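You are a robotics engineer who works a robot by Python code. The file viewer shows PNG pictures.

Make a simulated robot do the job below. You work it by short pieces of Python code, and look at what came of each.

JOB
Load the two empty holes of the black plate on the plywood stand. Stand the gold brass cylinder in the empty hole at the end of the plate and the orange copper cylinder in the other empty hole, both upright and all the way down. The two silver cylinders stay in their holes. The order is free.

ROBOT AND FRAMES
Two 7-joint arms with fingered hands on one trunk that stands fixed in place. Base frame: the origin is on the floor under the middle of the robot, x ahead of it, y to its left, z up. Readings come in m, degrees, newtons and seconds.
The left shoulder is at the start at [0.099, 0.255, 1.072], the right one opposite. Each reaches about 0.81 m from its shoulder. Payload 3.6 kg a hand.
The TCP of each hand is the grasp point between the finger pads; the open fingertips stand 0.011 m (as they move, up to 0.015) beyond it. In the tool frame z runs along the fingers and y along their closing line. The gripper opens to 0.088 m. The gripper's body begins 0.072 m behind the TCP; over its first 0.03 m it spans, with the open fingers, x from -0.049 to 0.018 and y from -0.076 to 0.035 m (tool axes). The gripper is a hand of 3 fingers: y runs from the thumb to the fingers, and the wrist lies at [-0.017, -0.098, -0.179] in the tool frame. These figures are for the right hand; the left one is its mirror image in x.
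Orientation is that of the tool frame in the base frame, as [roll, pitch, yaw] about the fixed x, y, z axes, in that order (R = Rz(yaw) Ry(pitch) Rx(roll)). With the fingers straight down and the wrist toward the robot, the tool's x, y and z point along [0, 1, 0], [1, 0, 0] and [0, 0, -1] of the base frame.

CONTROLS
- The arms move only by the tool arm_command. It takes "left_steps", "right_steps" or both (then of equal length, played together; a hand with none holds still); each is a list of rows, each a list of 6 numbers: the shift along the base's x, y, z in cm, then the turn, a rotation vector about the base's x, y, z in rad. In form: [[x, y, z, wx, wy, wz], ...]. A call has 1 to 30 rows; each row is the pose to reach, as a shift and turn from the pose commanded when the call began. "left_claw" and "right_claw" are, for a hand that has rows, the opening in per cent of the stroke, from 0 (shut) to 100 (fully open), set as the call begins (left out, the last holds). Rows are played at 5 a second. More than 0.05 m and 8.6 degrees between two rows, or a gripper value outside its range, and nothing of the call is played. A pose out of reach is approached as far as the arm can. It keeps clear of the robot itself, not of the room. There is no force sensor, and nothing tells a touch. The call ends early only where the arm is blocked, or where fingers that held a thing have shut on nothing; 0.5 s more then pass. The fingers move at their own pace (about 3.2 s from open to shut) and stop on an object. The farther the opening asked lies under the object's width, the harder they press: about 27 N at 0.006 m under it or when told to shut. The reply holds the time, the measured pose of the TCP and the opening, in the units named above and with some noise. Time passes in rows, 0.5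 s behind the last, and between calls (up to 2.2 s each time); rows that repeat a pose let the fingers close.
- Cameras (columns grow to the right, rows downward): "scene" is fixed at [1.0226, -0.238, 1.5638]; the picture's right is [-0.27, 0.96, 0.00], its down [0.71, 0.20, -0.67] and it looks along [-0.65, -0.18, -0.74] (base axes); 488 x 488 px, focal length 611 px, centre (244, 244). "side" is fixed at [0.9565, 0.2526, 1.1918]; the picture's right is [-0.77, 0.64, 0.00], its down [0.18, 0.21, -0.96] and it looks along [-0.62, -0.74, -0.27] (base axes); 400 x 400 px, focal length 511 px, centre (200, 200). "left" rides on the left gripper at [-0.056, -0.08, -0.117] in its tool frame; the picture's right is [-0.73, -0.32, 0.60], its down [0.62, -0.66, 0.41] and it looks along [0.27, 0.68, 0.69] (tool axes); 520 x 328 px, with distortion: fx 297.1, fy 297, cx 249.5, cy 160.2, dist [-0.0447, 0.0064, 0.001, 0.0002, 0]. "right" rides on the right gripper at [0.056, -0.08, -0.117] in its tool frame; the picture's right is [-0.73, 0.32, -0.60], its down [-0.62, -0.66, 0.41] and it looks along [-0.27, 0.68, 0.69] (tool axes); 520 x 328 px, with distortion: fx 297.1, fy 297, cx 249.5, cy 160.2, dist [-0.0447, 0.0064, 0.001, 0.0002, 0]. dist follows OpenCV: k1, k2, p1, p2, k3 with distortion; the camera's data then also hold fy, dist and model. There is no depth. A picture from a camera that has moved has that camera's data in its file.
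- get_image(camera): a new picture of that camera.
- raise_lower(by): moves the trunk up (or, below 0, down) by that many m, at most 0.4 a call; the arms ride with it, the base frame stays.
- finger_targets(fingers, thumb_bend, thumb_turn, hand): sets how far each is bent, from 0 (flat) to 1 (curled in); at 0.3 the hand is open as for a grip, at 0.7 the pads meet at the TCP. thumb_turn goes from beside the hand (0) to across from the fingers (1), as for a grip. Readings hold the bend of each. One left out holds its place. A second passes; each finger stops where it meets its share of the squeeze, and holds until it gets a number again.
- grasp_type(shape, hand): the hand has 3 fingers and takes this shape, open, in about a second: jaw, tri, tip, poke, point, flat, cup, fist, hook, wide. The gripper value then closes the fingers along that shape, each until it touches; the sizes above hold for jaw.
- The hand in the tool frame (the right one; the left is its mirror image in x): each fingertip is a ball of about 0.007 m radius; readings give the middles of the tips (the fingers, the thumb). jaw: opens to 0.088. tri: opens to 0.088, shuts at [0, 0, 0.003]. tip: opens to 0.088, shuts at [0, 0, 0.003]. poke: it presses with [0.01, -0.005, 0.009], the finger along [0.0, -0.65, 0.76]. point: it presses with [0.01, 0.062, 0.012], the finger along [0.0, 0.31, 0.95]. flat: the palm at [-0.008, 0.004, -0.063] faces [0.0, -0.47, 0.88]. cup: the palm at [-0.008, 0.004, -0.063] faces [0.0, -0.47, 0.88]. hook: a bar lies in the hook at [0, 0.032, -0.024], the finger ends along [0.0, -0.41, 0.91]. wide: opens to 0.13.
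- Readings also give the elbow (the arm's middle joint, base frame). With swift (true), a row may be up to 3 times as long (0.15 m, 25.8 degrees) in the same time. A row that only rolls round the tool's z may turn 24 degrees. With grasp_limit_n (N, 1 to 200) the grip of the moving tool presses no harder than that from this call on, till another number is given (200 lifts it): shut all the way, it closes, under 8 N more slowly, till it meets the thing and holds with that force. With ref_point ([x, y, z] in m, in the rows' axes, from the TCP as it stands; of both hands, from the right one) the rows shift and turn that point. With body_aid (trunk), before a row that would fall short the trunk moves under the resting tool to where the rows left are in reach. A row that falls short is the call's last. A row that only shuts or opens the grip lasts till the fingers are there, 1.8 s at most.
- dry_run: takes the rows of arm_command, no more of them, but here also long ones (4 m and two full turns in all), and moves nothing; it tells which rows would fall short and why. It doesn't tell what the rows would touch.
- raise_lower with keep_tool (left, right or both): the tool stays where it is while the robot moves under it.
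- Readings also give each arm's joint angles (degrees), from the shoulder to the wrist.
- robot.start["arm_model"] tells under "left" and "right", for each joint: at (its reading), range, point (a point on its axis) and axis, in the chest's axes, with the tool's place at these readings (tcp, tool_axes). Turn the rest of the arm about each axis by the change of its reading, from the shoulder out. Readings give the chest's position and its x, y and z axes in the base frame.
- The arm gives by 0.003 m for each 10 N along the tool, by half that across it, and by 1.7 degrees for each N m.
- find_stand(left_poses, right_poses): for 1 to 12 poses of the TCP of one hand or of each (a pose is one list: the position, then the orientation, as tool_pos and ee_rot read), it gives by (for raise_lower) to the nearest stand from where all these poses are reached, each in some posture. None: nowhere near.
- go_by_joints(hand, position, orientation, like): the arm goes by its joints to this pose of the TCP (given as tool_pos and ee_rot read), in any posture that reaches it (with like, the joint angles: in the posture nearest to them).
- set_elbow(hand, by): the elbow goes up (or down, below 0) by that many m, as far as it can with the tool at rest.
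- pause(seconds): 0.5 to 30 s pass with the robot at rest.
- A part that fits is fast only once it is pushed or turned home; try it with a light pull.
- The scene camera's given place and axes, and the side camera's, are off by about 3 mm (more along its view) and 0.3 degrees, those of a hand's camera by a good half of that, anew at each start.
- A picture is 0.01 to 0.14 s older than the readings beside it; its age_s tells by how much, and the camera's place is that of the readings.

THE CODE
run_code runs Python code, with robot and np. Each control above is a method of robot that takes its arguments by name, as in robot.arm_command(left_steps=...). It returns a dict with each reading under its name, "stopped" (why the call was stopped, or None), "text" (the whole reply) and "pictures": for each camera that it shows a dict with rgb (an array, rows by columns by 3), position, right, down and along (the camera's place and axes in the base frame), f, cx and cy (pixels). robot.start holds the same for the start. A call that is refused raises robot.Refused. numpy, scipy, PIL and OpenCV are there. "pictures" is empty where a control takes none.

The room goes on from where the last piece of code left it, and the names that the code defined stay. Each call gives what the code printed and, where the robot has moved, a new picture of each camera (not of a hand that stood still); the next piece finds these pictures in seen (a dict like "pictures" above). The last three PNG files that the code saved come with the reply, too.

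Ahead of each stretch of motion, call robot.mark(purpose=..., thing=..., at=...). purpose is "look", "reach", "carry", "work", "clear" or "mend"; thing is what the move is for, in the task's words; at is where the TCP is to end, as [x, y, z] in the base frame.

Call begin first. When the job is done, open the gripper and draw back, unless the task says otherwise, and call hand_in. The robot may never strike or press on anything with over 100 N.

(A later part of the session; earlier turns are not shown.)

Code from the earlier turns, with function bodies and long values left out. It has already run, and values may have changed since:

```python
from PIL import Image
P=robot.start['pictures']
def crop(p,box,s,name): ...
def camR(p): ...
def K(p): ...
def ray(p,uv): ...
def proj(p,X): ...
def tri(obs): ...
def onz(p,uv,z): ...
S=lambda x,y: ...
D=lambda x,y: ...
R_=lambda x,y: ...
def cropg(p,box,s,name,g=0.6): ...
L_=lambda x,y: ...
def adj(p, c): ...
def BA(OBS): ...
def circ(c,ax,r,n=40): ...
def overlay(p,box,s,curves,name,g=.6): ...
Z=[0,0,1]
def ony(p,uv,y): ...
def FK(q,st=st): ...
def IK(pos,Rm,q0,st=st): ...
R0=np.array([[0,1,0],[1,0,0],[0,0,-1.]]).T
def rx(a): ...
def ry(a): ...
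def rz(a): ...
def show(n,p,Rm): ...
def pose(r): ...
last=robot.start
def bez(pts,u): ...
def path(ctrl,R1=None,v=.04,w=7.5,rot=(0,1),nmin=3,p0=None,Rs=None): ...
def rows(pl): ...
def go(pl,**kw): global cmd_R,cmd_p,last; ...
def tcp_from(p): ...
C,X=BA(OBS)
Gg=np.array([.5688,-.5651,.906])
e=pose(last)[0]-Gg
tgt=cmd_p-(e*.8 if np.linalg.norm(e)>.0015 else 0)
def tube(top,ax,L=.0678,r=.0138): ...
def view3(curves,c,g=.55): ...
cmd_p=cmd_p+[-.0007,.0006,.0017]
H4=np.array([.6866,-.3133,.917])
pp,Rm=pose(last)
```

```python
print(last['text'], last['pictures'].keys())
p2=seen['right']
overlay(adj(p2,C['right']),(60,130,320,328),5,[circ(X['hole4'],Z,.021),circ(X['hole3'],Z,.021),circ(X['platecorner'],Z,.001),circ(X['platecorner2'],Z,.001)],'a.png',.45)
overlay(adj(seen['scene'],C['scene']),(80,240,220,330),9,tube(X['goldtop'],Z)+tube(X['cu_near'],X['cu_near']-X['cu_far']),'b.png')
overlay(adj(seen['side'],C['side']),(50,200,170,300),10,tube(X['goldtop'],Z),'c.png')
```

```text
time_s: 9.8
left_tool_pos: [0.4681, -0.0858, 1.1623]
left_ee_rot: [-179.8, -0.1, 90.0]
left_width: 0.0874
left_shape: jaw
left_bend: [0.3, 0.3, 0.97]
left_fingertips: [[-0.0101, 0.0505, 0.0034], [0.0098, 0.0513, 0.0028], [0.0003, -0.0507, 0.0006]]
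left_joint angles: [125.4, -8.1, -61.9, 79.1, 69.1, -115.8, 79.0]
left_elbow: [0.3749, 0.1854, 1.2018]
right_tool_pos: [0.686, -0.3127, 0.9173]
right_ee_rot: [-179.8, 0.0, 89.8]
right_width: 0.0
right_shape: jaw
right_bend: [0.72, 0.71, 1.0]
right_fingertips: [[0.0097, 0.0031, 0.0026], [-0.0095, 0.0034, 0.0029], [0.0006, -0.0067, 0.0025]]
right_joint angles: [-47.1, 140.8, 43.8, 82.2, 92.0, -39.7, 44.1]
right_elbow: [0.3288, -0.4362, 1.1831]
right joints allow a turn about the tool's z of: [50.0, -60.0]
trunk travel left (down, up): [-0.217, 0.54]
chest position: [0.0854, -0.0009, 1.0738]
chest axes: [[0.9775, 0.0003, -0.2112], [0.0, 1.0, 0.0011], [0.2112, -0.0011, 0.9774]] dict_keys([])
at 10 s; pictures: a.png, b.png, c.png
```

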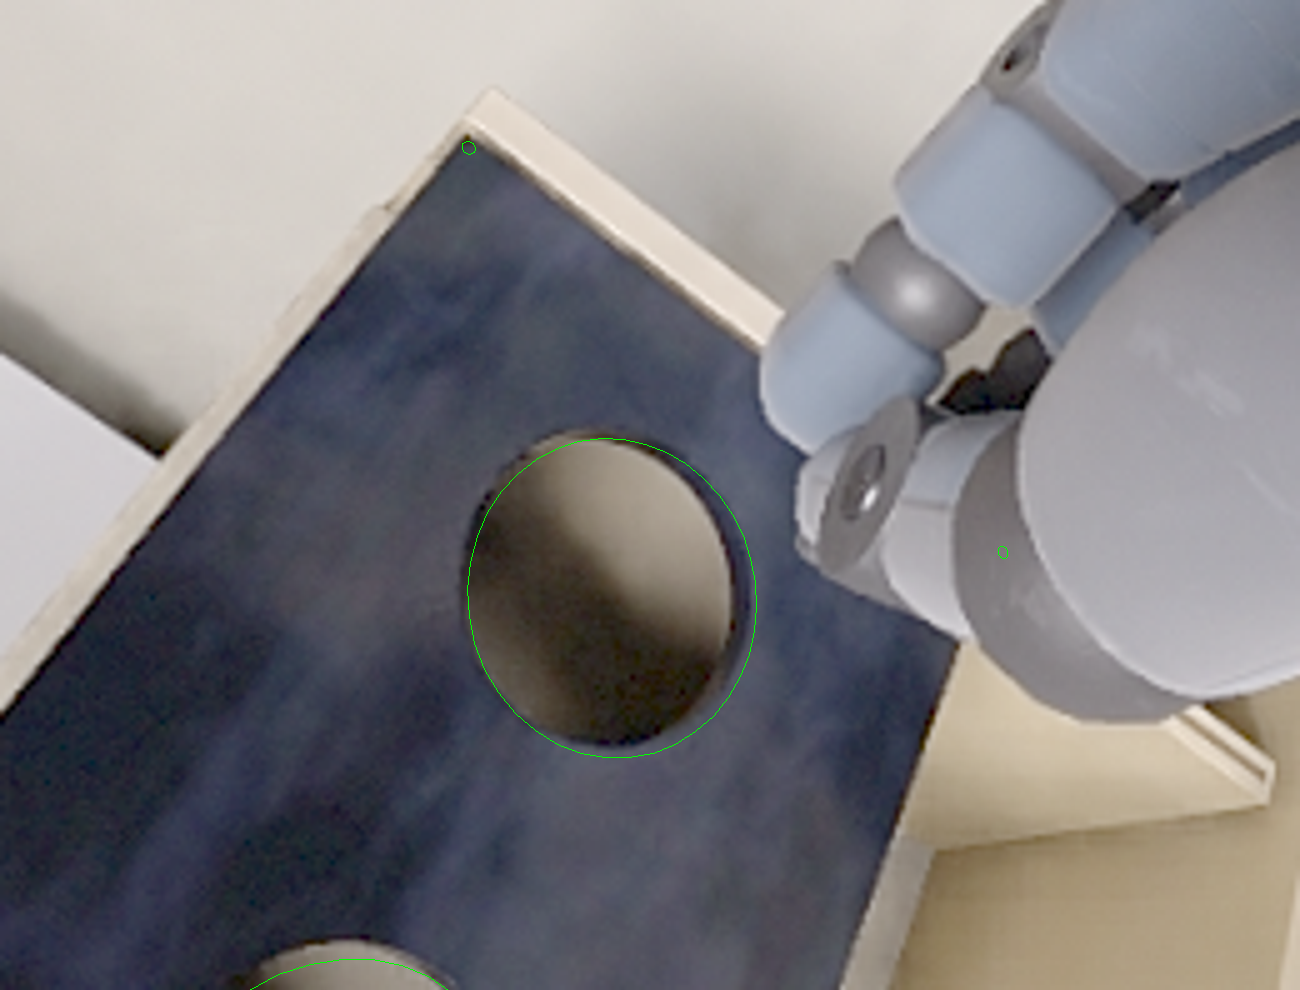

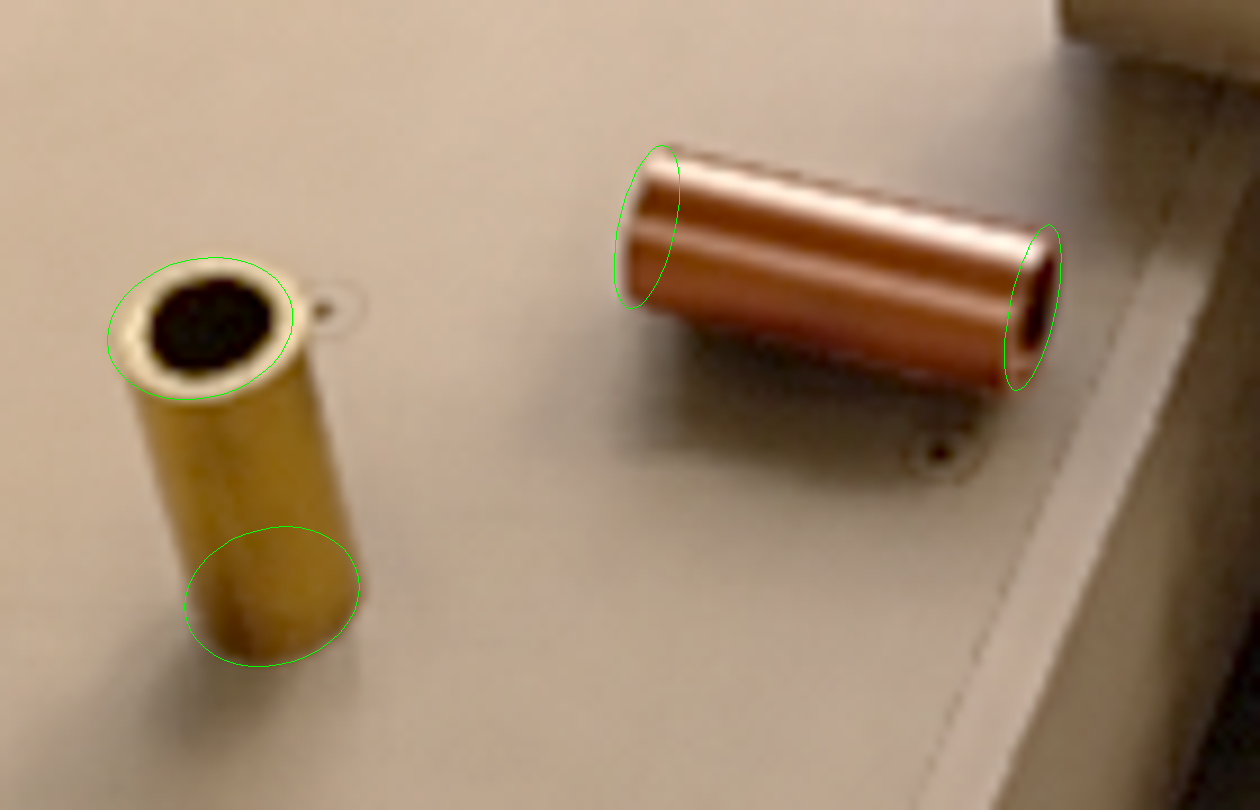

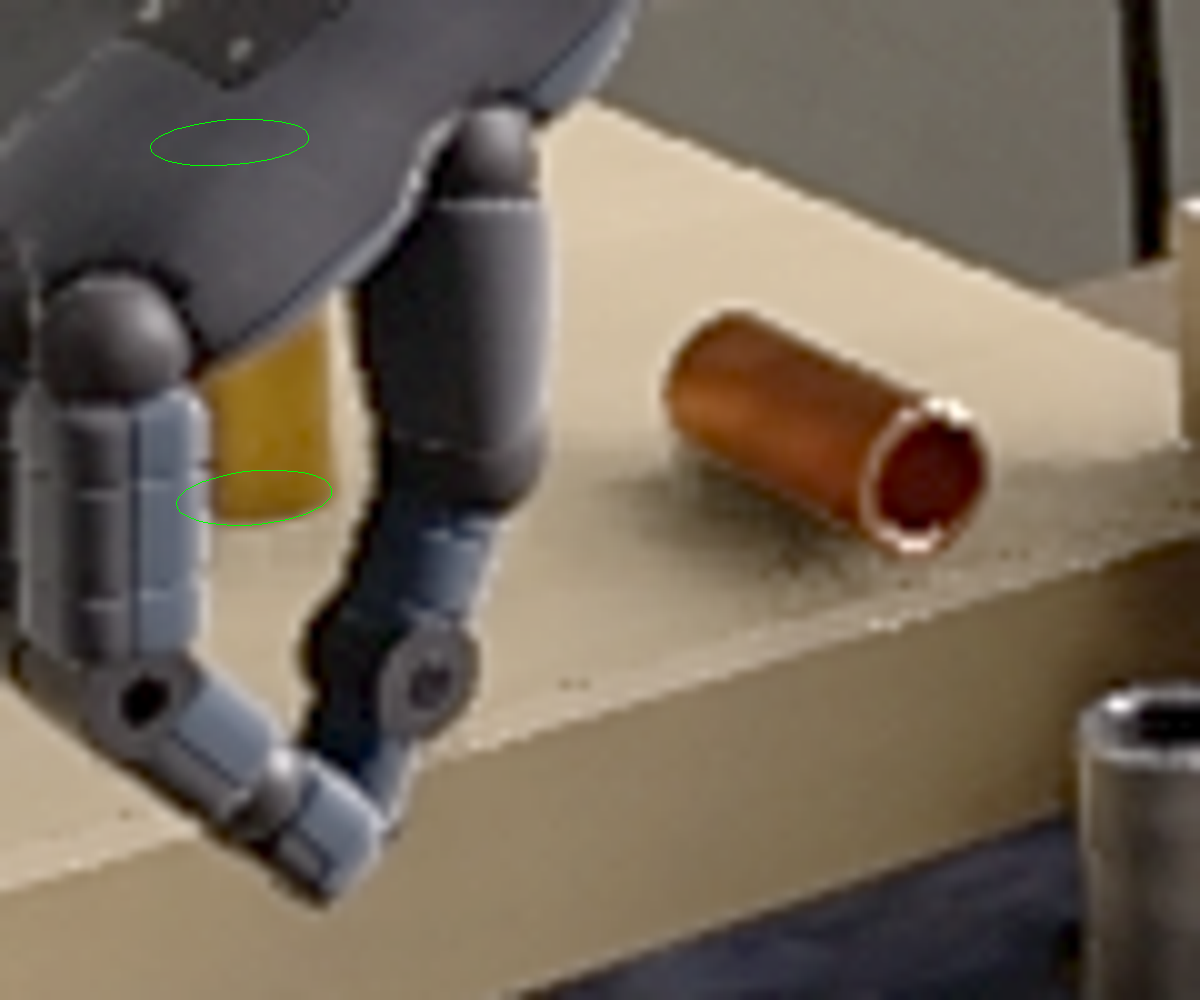

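```python
sc=adj(P['scene'],C['scene'])
gt=X['goldtop']+onz(sc,(80+211/9,240+324/9),.9186)-onz(sc,(80+198/9,240+330/9),.9186);print(gt)
Gg=np.array([gt[0]+.0003,gt[1],.902])
robot.mark(purpose='mend',thing='gold brass cylinder',at=list(Gg))
pl=path([cmd_p+[-.03,-.06,.07],Gg+[0,0,.11],Gg+[0,0,.08],Gg+[0,0,.05],Gg],R0,v=.033)
print(np.array([p-Gg for p,_ in pl]))
go(pl,right_claw=58)
e=pose(last)[0]-Gg
if np.linalg.norm(e)<.003 and last['right_width']>.045:
    go([(cmd_p,R0)]*13,right_claw=0)
```

```text
[ 0.5679 -0.5636  0.9186]
[[0.1159 0.2453 0.0203]
 [0.1094 0.2321 0.0316]
 [0.0983 0.2089 0.0461]
 [0.0861 0.1834 0.0581]
 [0.0736 0.1571 0.0676]
 [0.0609 0.1302 0.075 ]
 [0.0481 0.1028 0.0804]
 [0.0351 0.0752 0.0833]
 [0.0221 0.0475 0.0826]
 [0.0097 0.0207 0.0749]
 [0.0015 0.0032 0.0523]
 [0.     0.0001 0.0241]
 [0.     0.     0.0066]
 [0.     0.     0.    ]]
stopped None t 13.0 pos [ 0.5665 -0.5633  0.9007] err mm [-1.7  0.3 -1.3] rot err [ 0.   0.2 -0.1]
  right_width 0.0521
  right_bend [0.47, 0.46, 1.0]
  right_fingertips [[0.0101, 0.0329, 0.003], [-0.0098, 0.0327, 0.0033], [-0.0001, -0.0337, 0.0027]]
  right_joint angles [-33.6, 103.1, 37.5, 82.9, 99.4, -45.4, 1.3]
  right_elbow [0.176, -0.5556, 1.1171]
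  chest position [0.0839, -0.0026, 1.0743]
stopped None t 17.1 pos [ 0.5665 -0.5632  0.9007] err mm [-1.7  0.4 -1.3] rot err [ 0.1  0.1 -0.1]
  right_width 0.0168
  right_bend [0.62, 0.6, 1.0]
  right_fingertips [[0.0104, 0.0159, 0.0027], [-0.0106, 0.0159, 0.0039], [0.001, -0.0177, 0.0022]]
  right_joint angles [-33.6, 103.1, 37.5, 82.9, 99.4, -45.4, 1.4]
  right_elbow [0.175, -0.5542, 1.1147]
  chest position [0.0839, -0.0026, 1.0743]
at 17 s; pictures: scene, right, side
```

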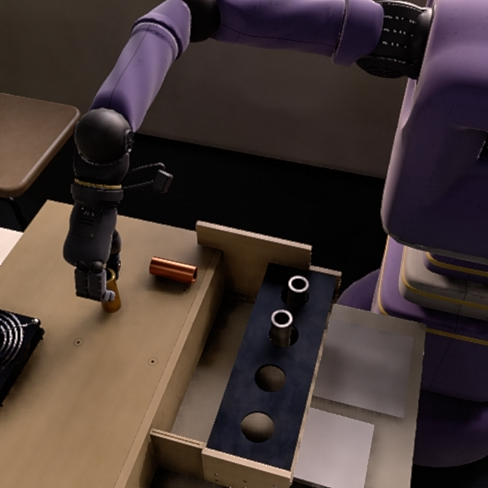

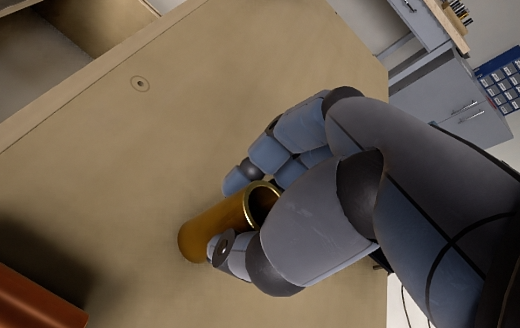

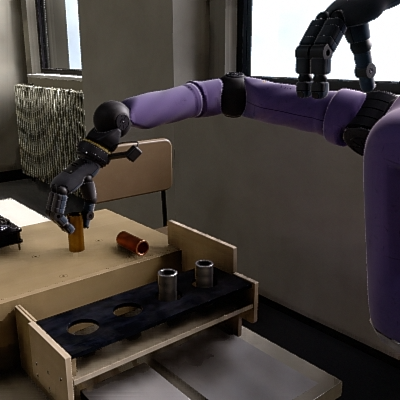

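```python
print(last['text'])
view3(tube(gt,Z),gt-[0,0,.03])
grip_pic=seen['right'];grip_pose=pose(last)
```

```text
time_s: 17.1
left_tool_pos: [0.4684, -0.0859, 1.1621]
left_ee_rot: [-179.8, -0.2, 90.0]
left_width: 0.0874
left_shape: jaw
left_bend: [0.3, 0.3, 0.97]
left_fingertips: [[-0.0101, 0.0505, 0.0034], [0.0098, 0.0513, 0.0028], [0.0003, -0.0507, 0.0006]]
left_joint angles: [125.3, -8.0, -61.9, 79.2, 69.1, -115.7, 78.9]
left_elbow: [0.3723, 0.1856, 1.2048]
right_tool_pos: [0.5665, -0.5632, 0.9007]
right_ee_rot: [-179.9, -0.1, 89.9]
right_width: 0.0168
right_shape: jaw
right_bend: [0.62, 0.6, 1.0]
right_fingertips: [[0.0104, 0.0159, 0.0027], [-0.0106, 0.0159, 0.0039], [0.001, -0.0177, 0.0022]]
right_joint angles: [-33.6, 103.1, 37.5, 82.9, 99.4, -45.4, 1.4]
right_elbow: [0.175, -0.5542, 1.1147]
right joints allow a turn about the tool's z of: [150.0, -60.0]
trunk travel left (down, up): [-0.217, 0.54]
chest position: [0.0839, -0.0026, 1.0743]
chest axes: [[0.9775, 0.0004, -0.2108], [0.0, 1.0, 0.0019], [0.2108, -0.0018, 0.9775]]
at 17 s; pictures: a.png
```

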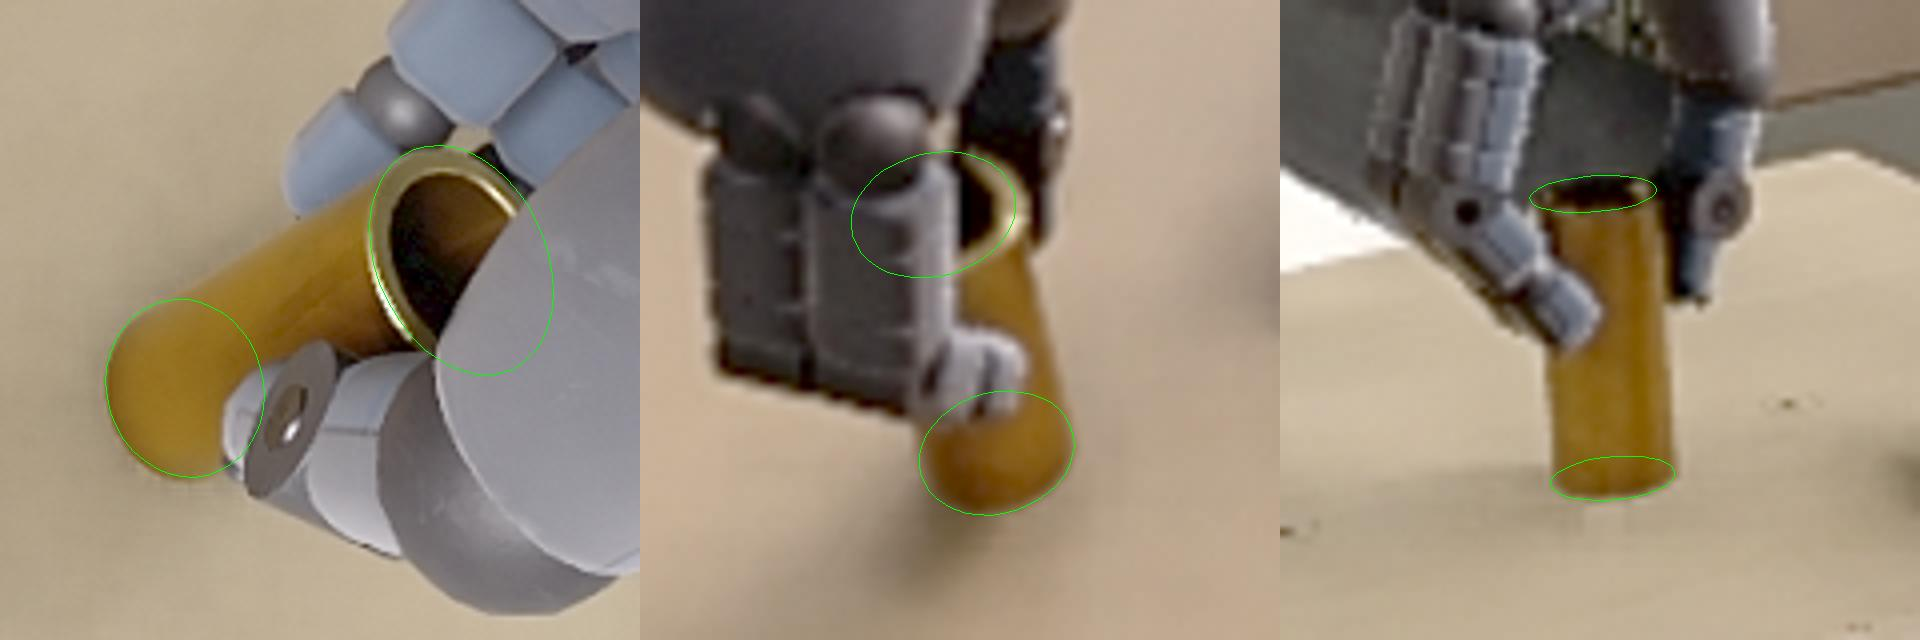

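```python
robot.mark(purpose='carry',thing='gold brass cylinder',at=[.6866,-.313,.862])
go(path([cmd_p+[0,0,.02],cmd_p+[.003,.006,.03]],R0,v=.02));
```

```text
stopped None t 18.6 pos [ 0.5692 -0.5557  0.9312] err mm [-2.   1.9 -0.8] rot err [ 0.1  0.1 -0.1]
  right_width 0.0169
  right_bend [0.62, 0.6, 1.0]
  right_fingertips [[0.0104, 0.0159, 0.0027], [-0.0106, 0.0159, 0.0039], [0.001, -0.0177, 0.0022]]
  right_joint angles [-30.0, 104.1, 38.3, 83.0, 99.5, -49.8, 2.5]
  right_elbow [0.1767, -0.5535, 1.1246]
  chest position [0.084, -0.0026, 1.0742]
at 19 s; pictures: scene, right, side
```

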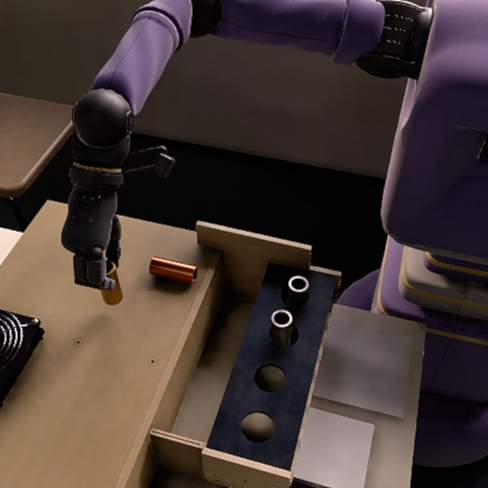

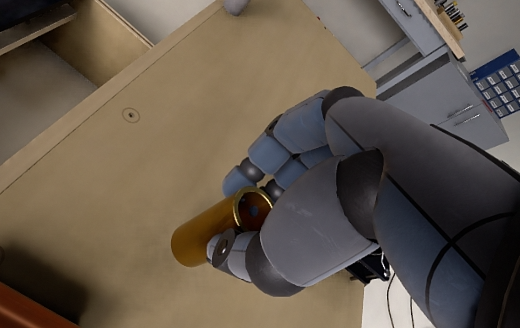

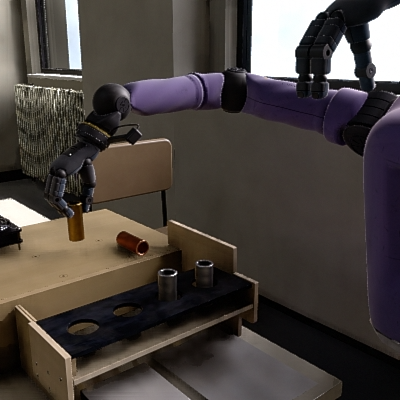

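```python
pp,Rm=pose(last)
gt_rel=gt-grip_pose[0]
view3(tube(pp+gt_rel,Z),pp-[0,0,.015])
cropg(np.hstack([grip_pic['rgb'][150:290,160:300],seen['right']['rgb'][150:290,160:300]]),(0,0,280,140),5,'b.png')
```

```text
at 19 s; pictures: a.png, b.png
```

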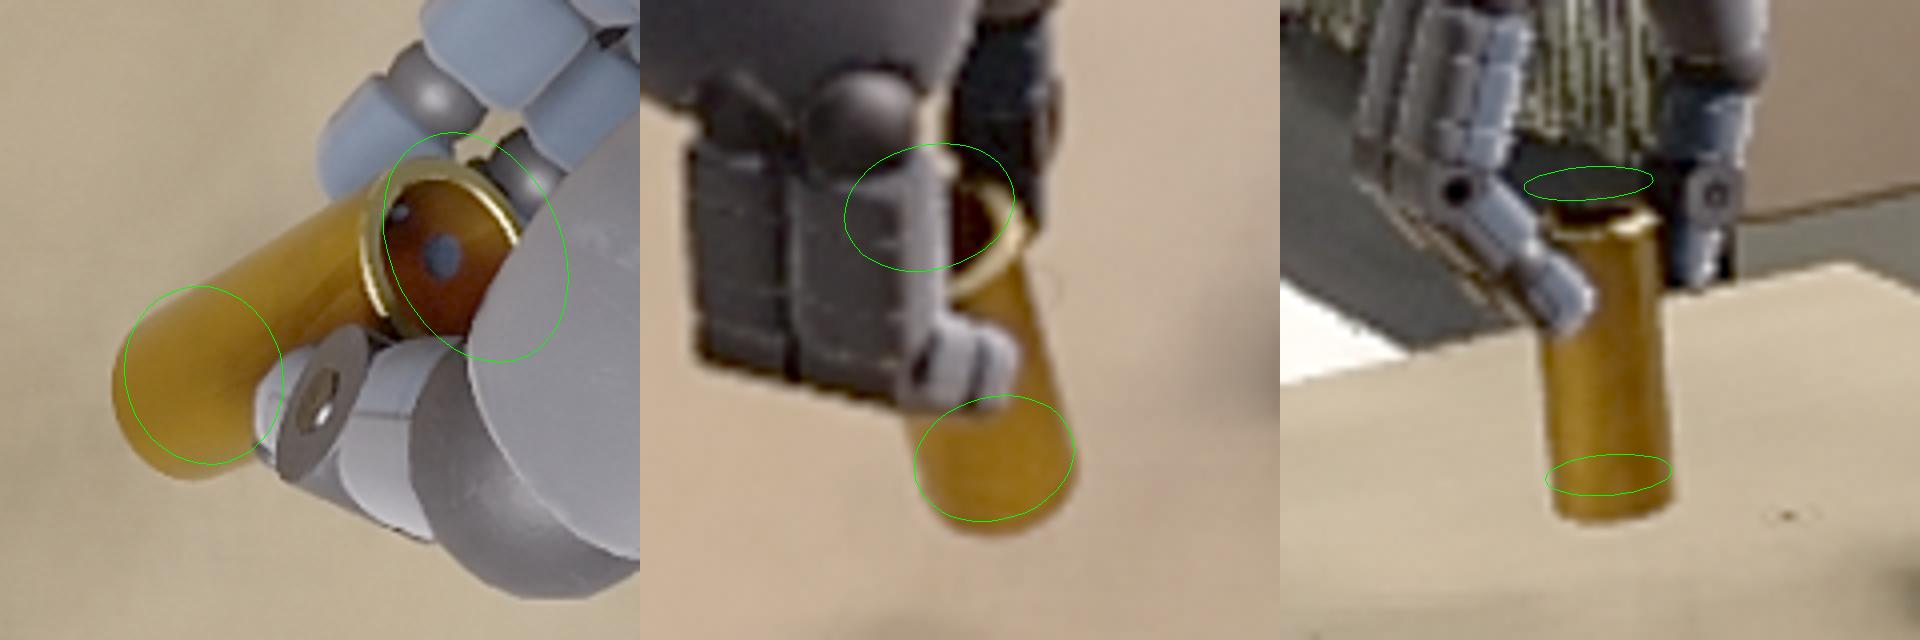

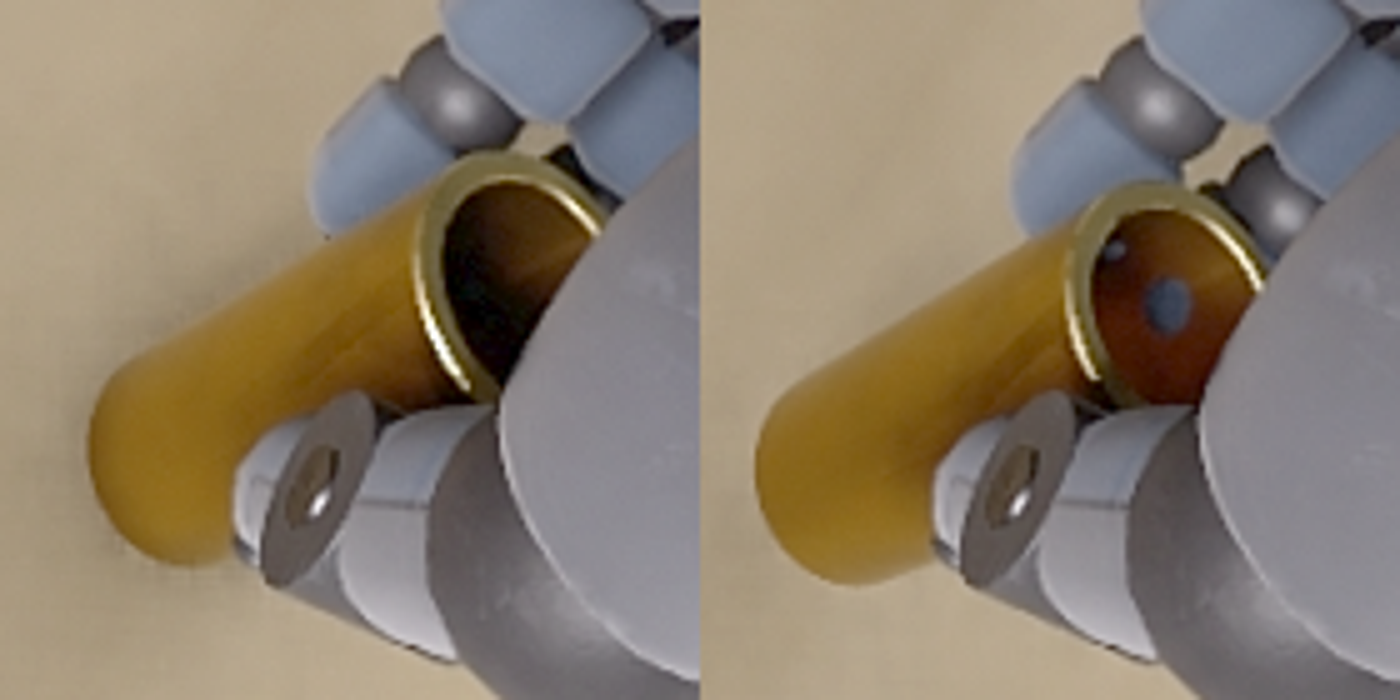

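```python
a0=seen['right'];a1=robot.get_image(camera='right')['pictures']['right']
r=robot.pause(seconds=.5);a2=robot.get_image(camera='right')['pictures']['right']
print(r['text'])
cropg(np.hstack([a['rgb'][170:280,160:280] for a in(a0,a1,a2)]),(0,0,360,110),5,'b.png')
```

```text
time_s: 19.1
left_tool_pos: [0.4684, -0.0859, 1.1621]
left_ee_rot: [-179.8, -0.2, 90.0]
left_width: 0.0874
left_shape: jaw
left_bend: [0.3, 0.3, 0.97]
left_fingertips: [[-0.0101, 0.0505, 0.0034], [0.0098, 0.0513, 0.0028], [0.0003, -0.0507, 0.0006]]
left_joint angles: [125.3, -8.0, -61.9, 79.2, 69.1, -115.7, 78.9]
left_elbow: [0.3723, 0.1856, 1.2048]
right_tool_pos: [0.5695, -0.5561, 0.9309]
right_ee_rot: [-179.9, -0.1, 89.9]
right_width: 0.0168
right_shape: jaw
right_bend: [0.62, 0.6, 1.0]
right_fingertips: [[0.0104, 0.0159, 0.0027], [-0.0106, 0.0159, 0.0039], [0.001, -0.0177, 0.0022]]
right_joint angles: [-30.1, 104.2, 38.3, 82.9, 99.6, -49.7, 2.4]
right_elbow: [0.1791, -0.5505, 1.1252]
trunk travel left (down, up): [-0.217, 0.54]
chest position: [0.084, -0.0027, 1.0742]
chest axes: [[0.9775, 0.0004, -0.2108], [0.0, 1.0, 0.0019], [0.2108, -0.0019, 0.9775]]
at 19 s; pictures: scene, side, b.png
```

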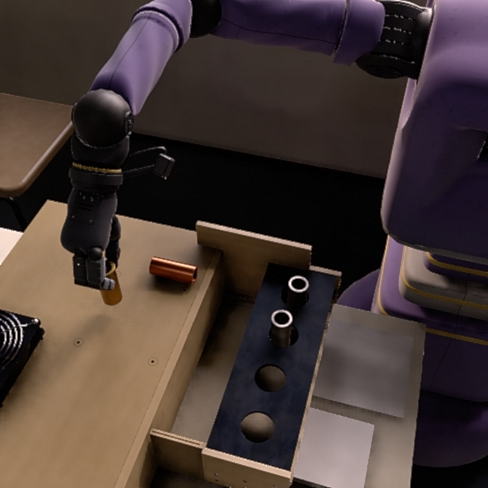

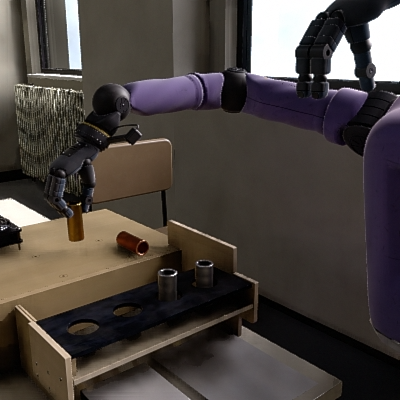

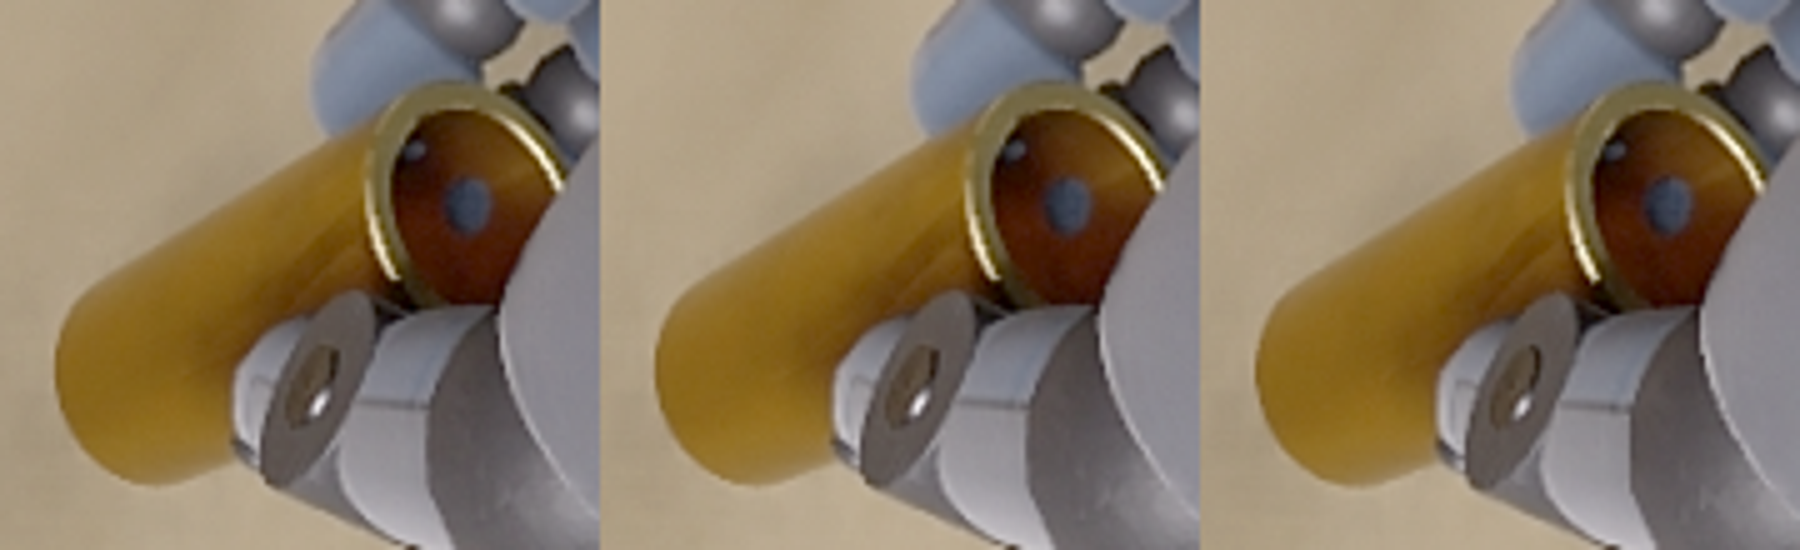

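```python
robot.mark(purpose='carry',thing='gold brass cylinder',at=[.6866,-.313,.868])
go(path([[.610,-.478,cmd_p[2]-.003]],R0,v=.025))
a3=robot.get_image(camera='right')['pictures']['right']
cropg(np.hstack([a['rgb'][170:280,160:280] for a in(a2,a3)]),(0,0,240,110),5,'b.png')
```

```text
stopped None t 20.8 pos [ 0.6079 -0.4783  0.9278] err mm [-2.1 -0.3 -1.2] rot err [ 0.1  0.2 -0.1]
  right_width 0.0168
  right_bend [0.62, 0.6, 1.0]
  right_fingertips [[0.0104, 0.0159, 0.0027], [-0.0106, 0.0159, 0.0039], [0.001, -0.0177, 0.0022]]
  right_joint angles [-37.0, 114.0, 40.8, 87.7, 94.8, -44.7, 18.9]
  right_elbow [0.224, -0.5308, 1.1525]
  chest position [0.0834, -0.0015, 1.075]
at 21 s; pictures: scene, right, side, b.png
```

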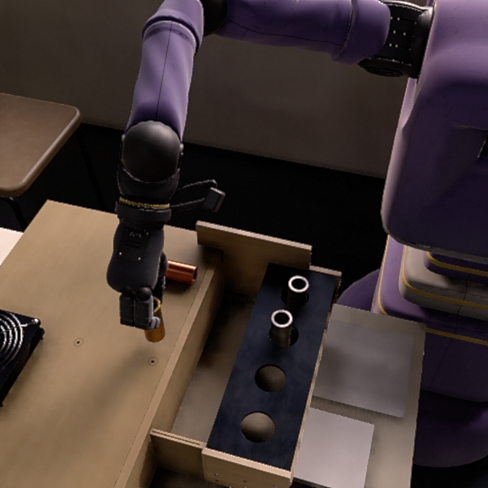

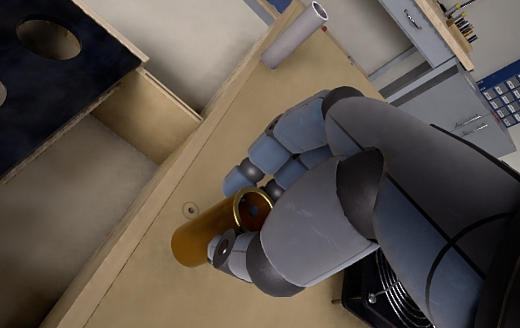

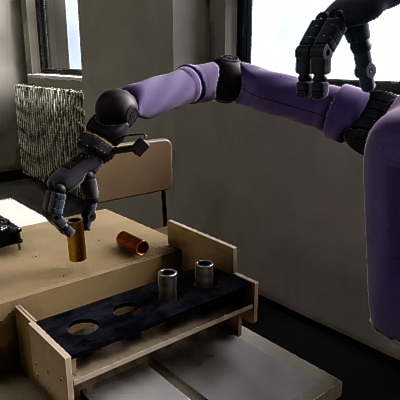

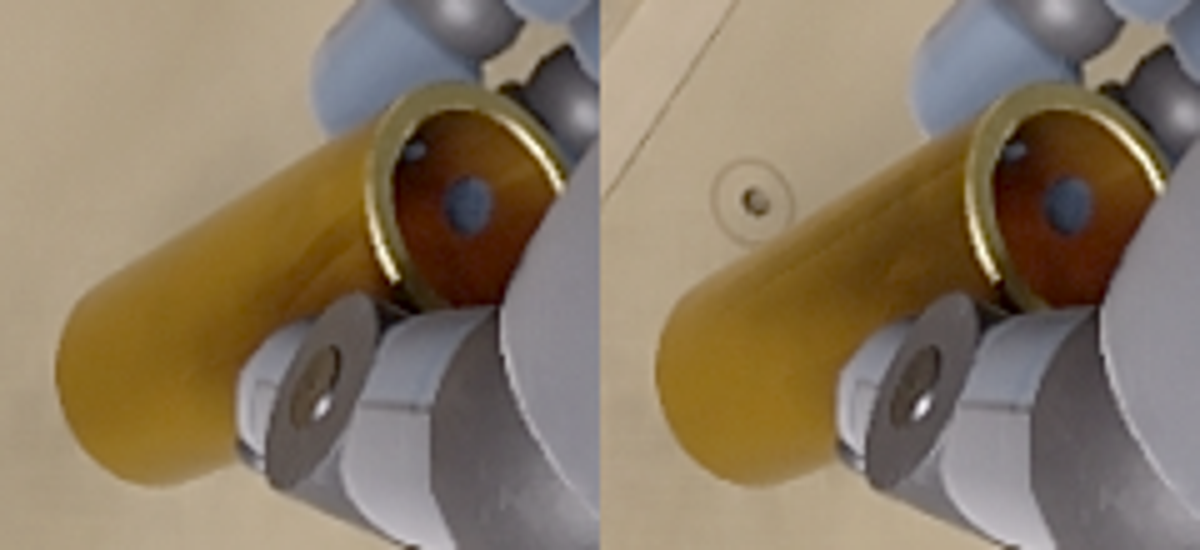

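```python
cmd_p=cmd_p+[-.0012,.0003,-.0008]  # bookkeeping only
go(path([[.675,-.34,.928],[.6868,-.3128,.916]],R0,v=.03));
```

```text
stopped None t 23.1 pos [ 0.6871 -0.3125  0.917 ] err mm [0.3 0.3 1. ] rot err [ 0.1  0.2 -0.2]
  right_width 0.0168
  right_bend [0.62, 0.6, 1.0]
  right_fingertips [[0.0104, 0.0159, 0.0027], [-0.0106, 0.0159, 0.0039], [-0.0001, -0.0182, 0.0013]]
  right_joint angles [-47.4, 141.3, 43.3, 81.6, 92.6, -39.2, 43.8]
  right_elbow [0.3328, -0.4358, 1.185]
  chest position [0.0838, -0.001, 1.0749]
at 23 s; pictures: scene, right, side
```

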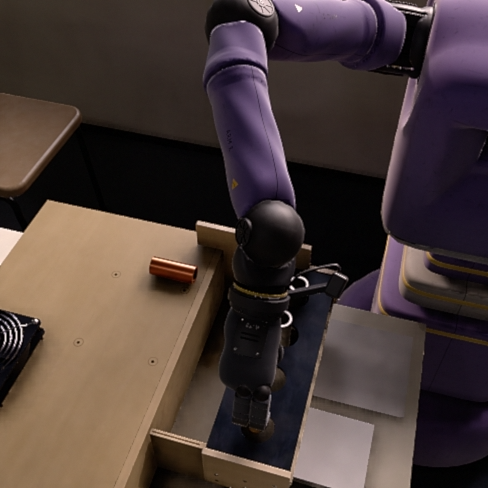

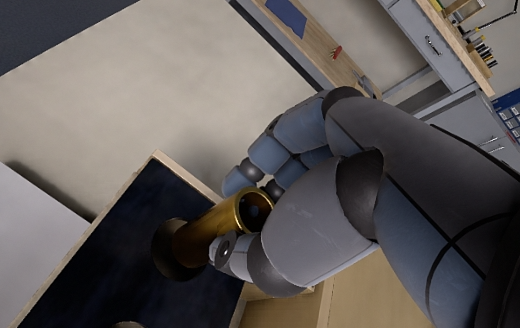

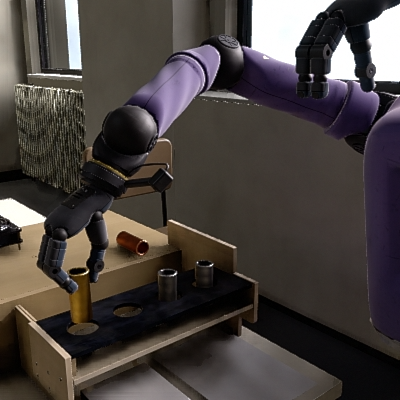

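```python
pp,Rm=pose(last)
view3(tube(pp+[0,0,.0115],Z)+[circ(X['hole4'],Z,.021)],pp-[0,0,.035])
```

```text
at 23 s; pictures: a.png
```

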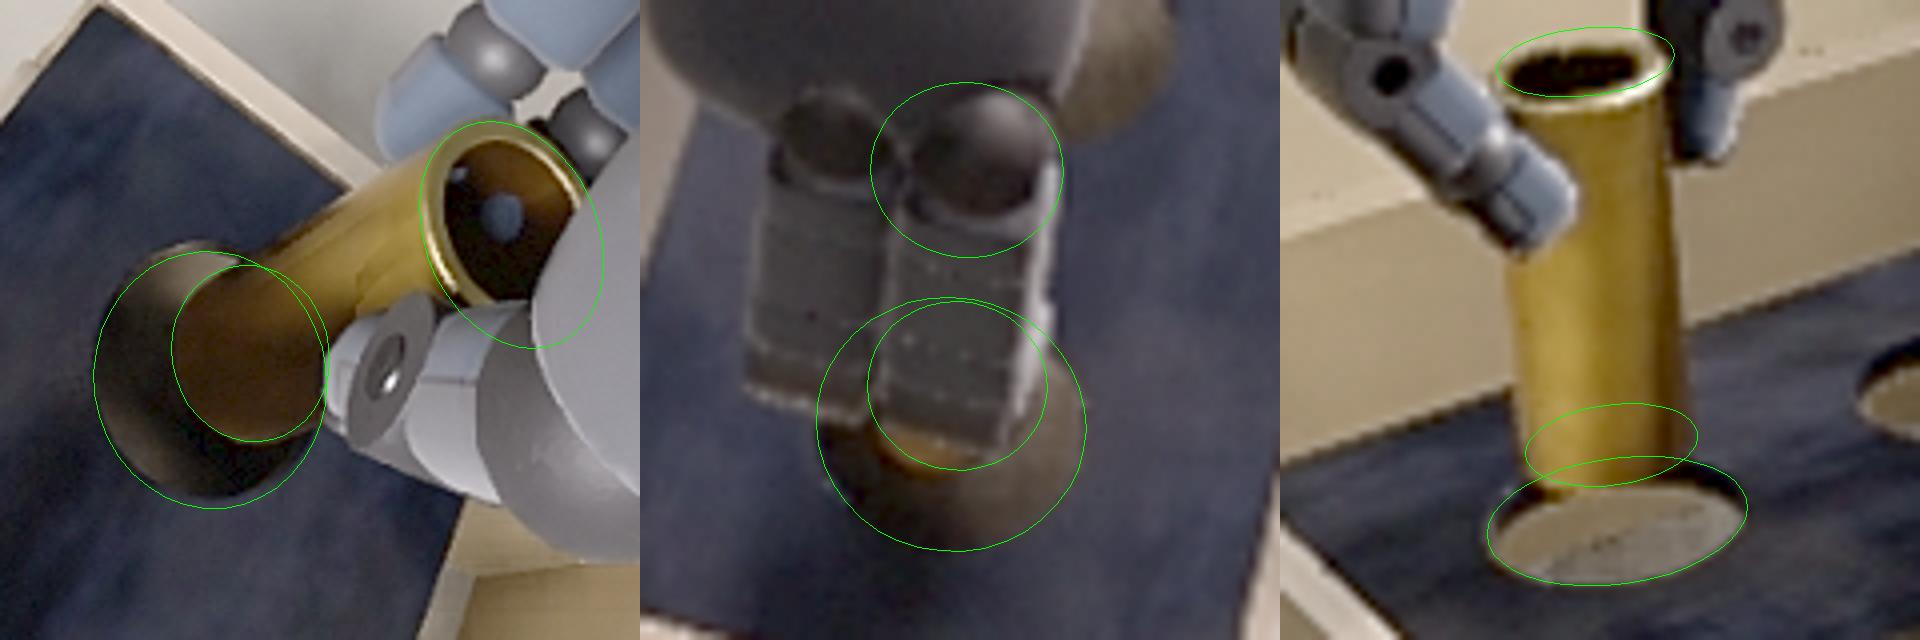

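```python
a3=seen['right']
robot.mark(purpose='carry',thing='gold brass cylinder',at=[.6866,-.3125,.8685])
go(path([cmd_p+[-.0005,0,-.0485]],R0,v=.018))
a4=robot.get_image(camera='right')['pictures']['right']
cropg(np.hstack([a['rgb'][170:280,160:280] for a in(a3,a4)]),(0,0,240,110),5,'b.png')
def fresh():
    for n in('right','scene','side'): seen[n]=robot.get_image(camera=n)['pictures'][n]
fresh();pp,Rm=pose(last)
view3(tube(pp+[0,0,.0115],Z)+[circ(X['hole4'],Z,.021)],pp-[0,0,.01])
```

```text
stopped None t 24.8 pos [ 0.6857 -0.3146  0.8704] err mm [-0.6 -1.8  2.9] rot err [ 0.2 -0.2 -0. ]
  right_width 0.0168
  right_bend [0.63, 0.6, 1.0]
  right_fingertips [[0.0104, 0.0159, 0.0027], [-0.0106, 0.0159, 0.0039], [-0.0001, -0.0182, 0.0013]]
  right_joint angles [-51.3, 141.7, 40.7, 82.4, 86.7, -33.8, 49.8]
  right_elbow [0.3411, -0.435, 1.1713]
  chest position [0.0829, -0.0016, 1.0748]
at 25 s; pictures: scene, right, side, b.png, a.png
```

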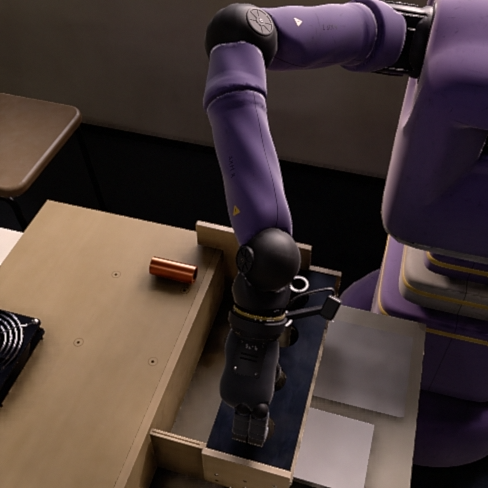

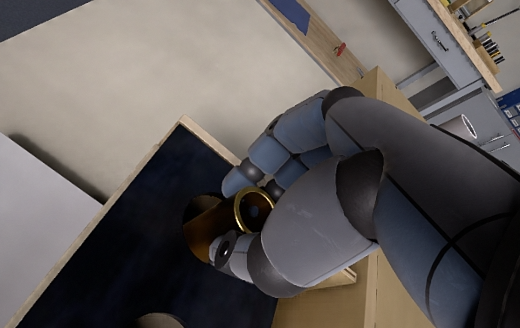

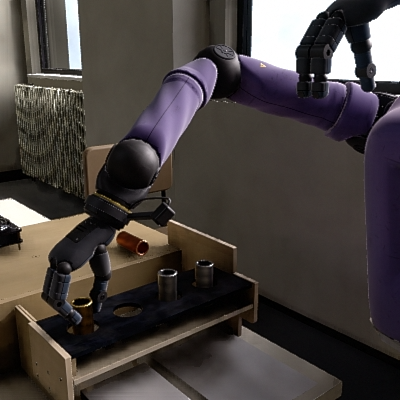

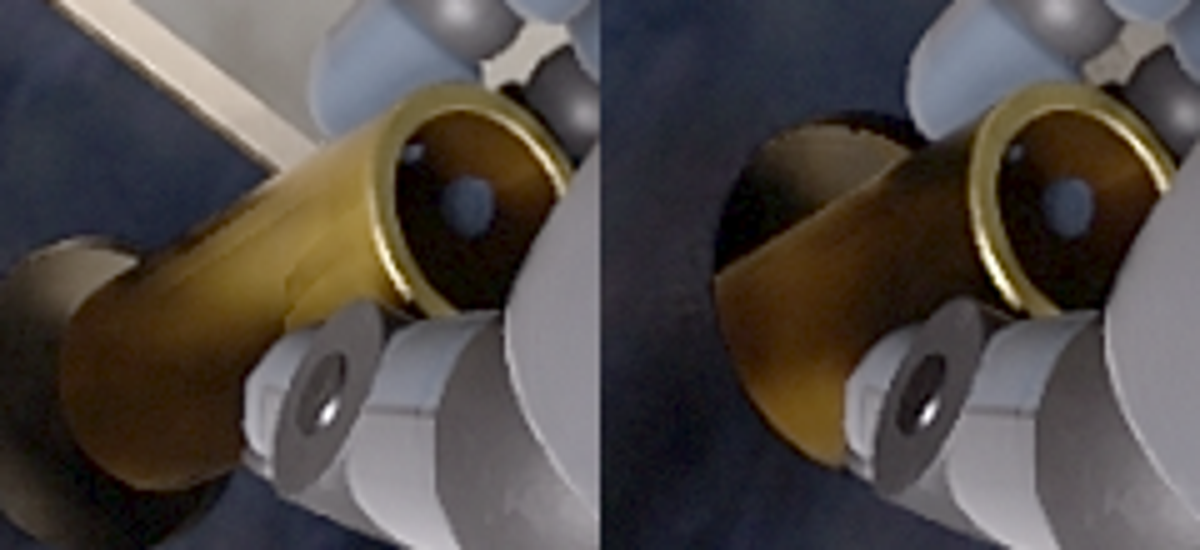

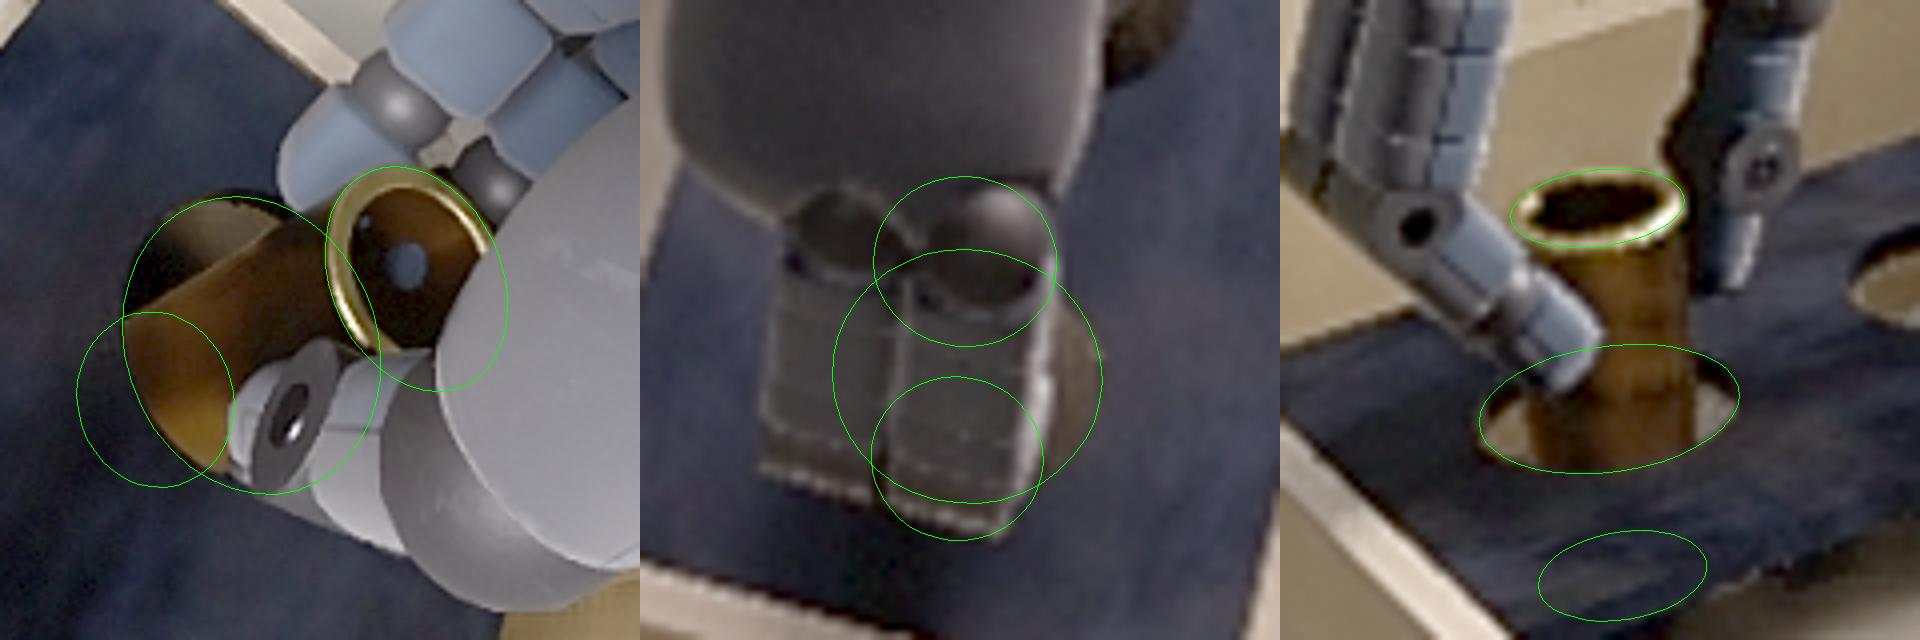

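```python
Rp=ry(-5)@rx(-30)@R0
mid=np.array([.4908,-.4775,.8646]);Cp=mid-Rp@[0,0,.0035];print(Cp)
qn=np.array(last['right_joint angles'])
def follow(pl,q):
    out=[]
    for p,Rm in pl:
        q,e=IK(np.array(p),Rm,q);out.append((q,e,FK(q)[2]))
    return out
pl1=path([cmd_p+[0,0,.06],cmd_p+[0,0,.11],Cp+[.01,.01,.11],Cp+[0,0,.04]],Rp,v=.036,rot=(.15,.95))
print(np.array([p for p,_ in pl1]))
o=follow(pl1+[(Cp,Rp)],qn);qp=o[-1][0];print(qp.round(0),o[-1][2][3])
H3=np.array([.616,-.315,.8675])
for psi in(-15,0,15):
    Rq=rz(psi)@rx(90)@Rp;Hp=H3-Rq@[0,0,.0035]
    pl2=path([Cp+[0,0,.1],Hp+[0,0,.12],Hp+[0,0,.05]],Rq,rot=(.1,.95),p0=Cp,Rs=Rp)+[(Hp,Rq)]
    o=follow(pl2,qp)
    print(psi,len(pl2))
    for q,e,pts in o[::4]+o[-1:]:print('  ',q.round(0),round(e,1),pts[3].round(3),pts[5].round(3))
    print(robot.dry_run(right_steps=rows(pl1[2::3]+[(Cp,Rp)]+pl2[1::2]+pl2[-1:]))['text'])
```

```text
[ 0.4905 -0.4758  0.8676]
[[ 0.6863 -0.3128  0.8752]
 [ 0.6853 -0.3136  0.894 ]
 [ 0.6768 -0.3206  0.9214]
 [ 0.6584 -0.3358  0.9407]
 [ 0.6361 -0.3542  0.9514]
 [ 0.6126 -0.3736  0.9566]
 [ 0.5888 -0.3933  0.9581]
 [ 0.5651 -0.413   0.9564]
 [ 0.5416 -0.4325  0.9515]
 [ 0.519  -0.4515  0.9423]
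 [ 0.5001 -0.4673  0.9278]
 [ 0.492  -0.4744  0.9139]
 [ 0.4905 -0.4758  0.9076]]
[-15. 104.   9. 127.  34. -63.  57.] [ 0.1596 -0.5561  1.1294]
-15 18
   [-12. 104.   9. 127.  35. -64.  55.] 0.0 [ 0.157 -0.556  1.131] [ 0.379 -0.4    1.031]
   [-10. 108.  19. 121.  60. -56.  55.] 0.0 [ 0.163 -0.548  1.16 ] [ 0.41  -0.404  1.11 ]
   [-16. 107.  26. 113.  77. -40.  59.] 0.0 [ 0.17  -0.549  1.15 ] [ 0.432 -0.432  1.113]
   [-29. 108.  31. 108.  92. -18.  65.] 0.0 [ 0.189 -0.547  1.137] [ 0.451 -0.447  1.068]
   [-53. 110.  44. 103. 104.  -0.  61.] 0.0 [ 0.221 -0.541  1.106] [ 0.467 -0.438  0.994]
   [-61. 113.  44. 100.  95.   7.  67.] 0.0 [ 0.238 -0.534  1.092] [ 0.467 -0.438  0.944]
every row is in reach
right fingertips at the last pose, as now bent (base frame): [[0.632, -0.317, 0.877], [0.629, -0.326, 0.859], [0.598, -0.311, 0.868]]
0 18
   [-12. 104.   9. 127.  35. -64.  55.] 0.0 [ 0.157 -0.556  1.131] [ 0.379 -0.4    1.031]
   [ -9. 109.  19. 119.  65. -54.  49.] 0.0 [ 0.164 -0.547  1.163] [ 0.415 -0.41   1.114]
   [-19. 108.  28. 107.  94. -39.  40.] 0.0 [ 0.178 -0.546  1.155] [ 0.448 -0.449  1.119]
   [-42. 108.  45.  97. 132. -28.  18.] 0.0 [ 0.204 -0.545  1.123] [ 0.48  -0.475  1.071]
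   [-66. 111.  61.  91. 164. -23.  -8.] 5.6 [ 0.234 -0.536  1.086] [ 0.502 -0.47   1.   ]
   [-66. 112.  56.  92. 164. -19.  -9.] 30.8 [ 0.238 -0.535  1.085] [ 0.495 -0.461  0.975]
right hand would fall short: row 14, 15 (row 14: joint 1, 5 at its end (1 is at the shoulder); short by 0.049 m and 1.0 degrees; another posture of the arm reaches the last pose; with body_aid the robot looks for a place from which the rows are in reach)
right fingertips at the last pose, as now bent (base frame): [[0.632, -0.312, 0.877], [0.631, -0.322, 0.859], [0.598, -0.315, 0.868]]
15 18
   [-12. 104.   9. 127.  35. -64.  55.] 0.0 [ 0.157 -0.556  1.131] [ 0.379 -0.4    1.031]
   [-10. 109.  19. 117.  69. -53.  43.] 0.0 [ 0.166 -0.545  1.167] [ 0.42  -0.415  1.118]
   [-24. 110.  32. 101. 108. -42.  21.] 0.0 [ 0.19  -0.542  1.157] [ 0.467 -0.462  1.125]
   [-50. 113.  52.  85. 150. -42.  -5.] 0.0 [ 0.232 -0.533  1.122] [ 0.515 -0.496  1.074]
   [-66. 116.  63.  80. 164. -42. -12.] 28.1 [ 0.258 -0.523  1.092] [ 0.536 -0.485  1.02 ]
   [-66. 116.  58.  83. 164. -37. -14.] 51.8 [ 0.257 -0.524  1.09 ] [ 0.526 -0.476  0.993]
right hand would fall short: row 13, 14, 15 (row 13: joint 1, 5 at its end (1 is at the shoulder); short by 0.016 m and 4.0 degrees; another posture of the arm reaches the last pose; with body_aid the robot looks for a place from which the rows are in reach)
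right fingertips at the last pose, as now bent (base frame): [[0.631, -0.308, 0.877], [0.632, -0.318, 0.859], [0.598, -0.32, 0.868]]
at 25 s; pictures: scene, side
```

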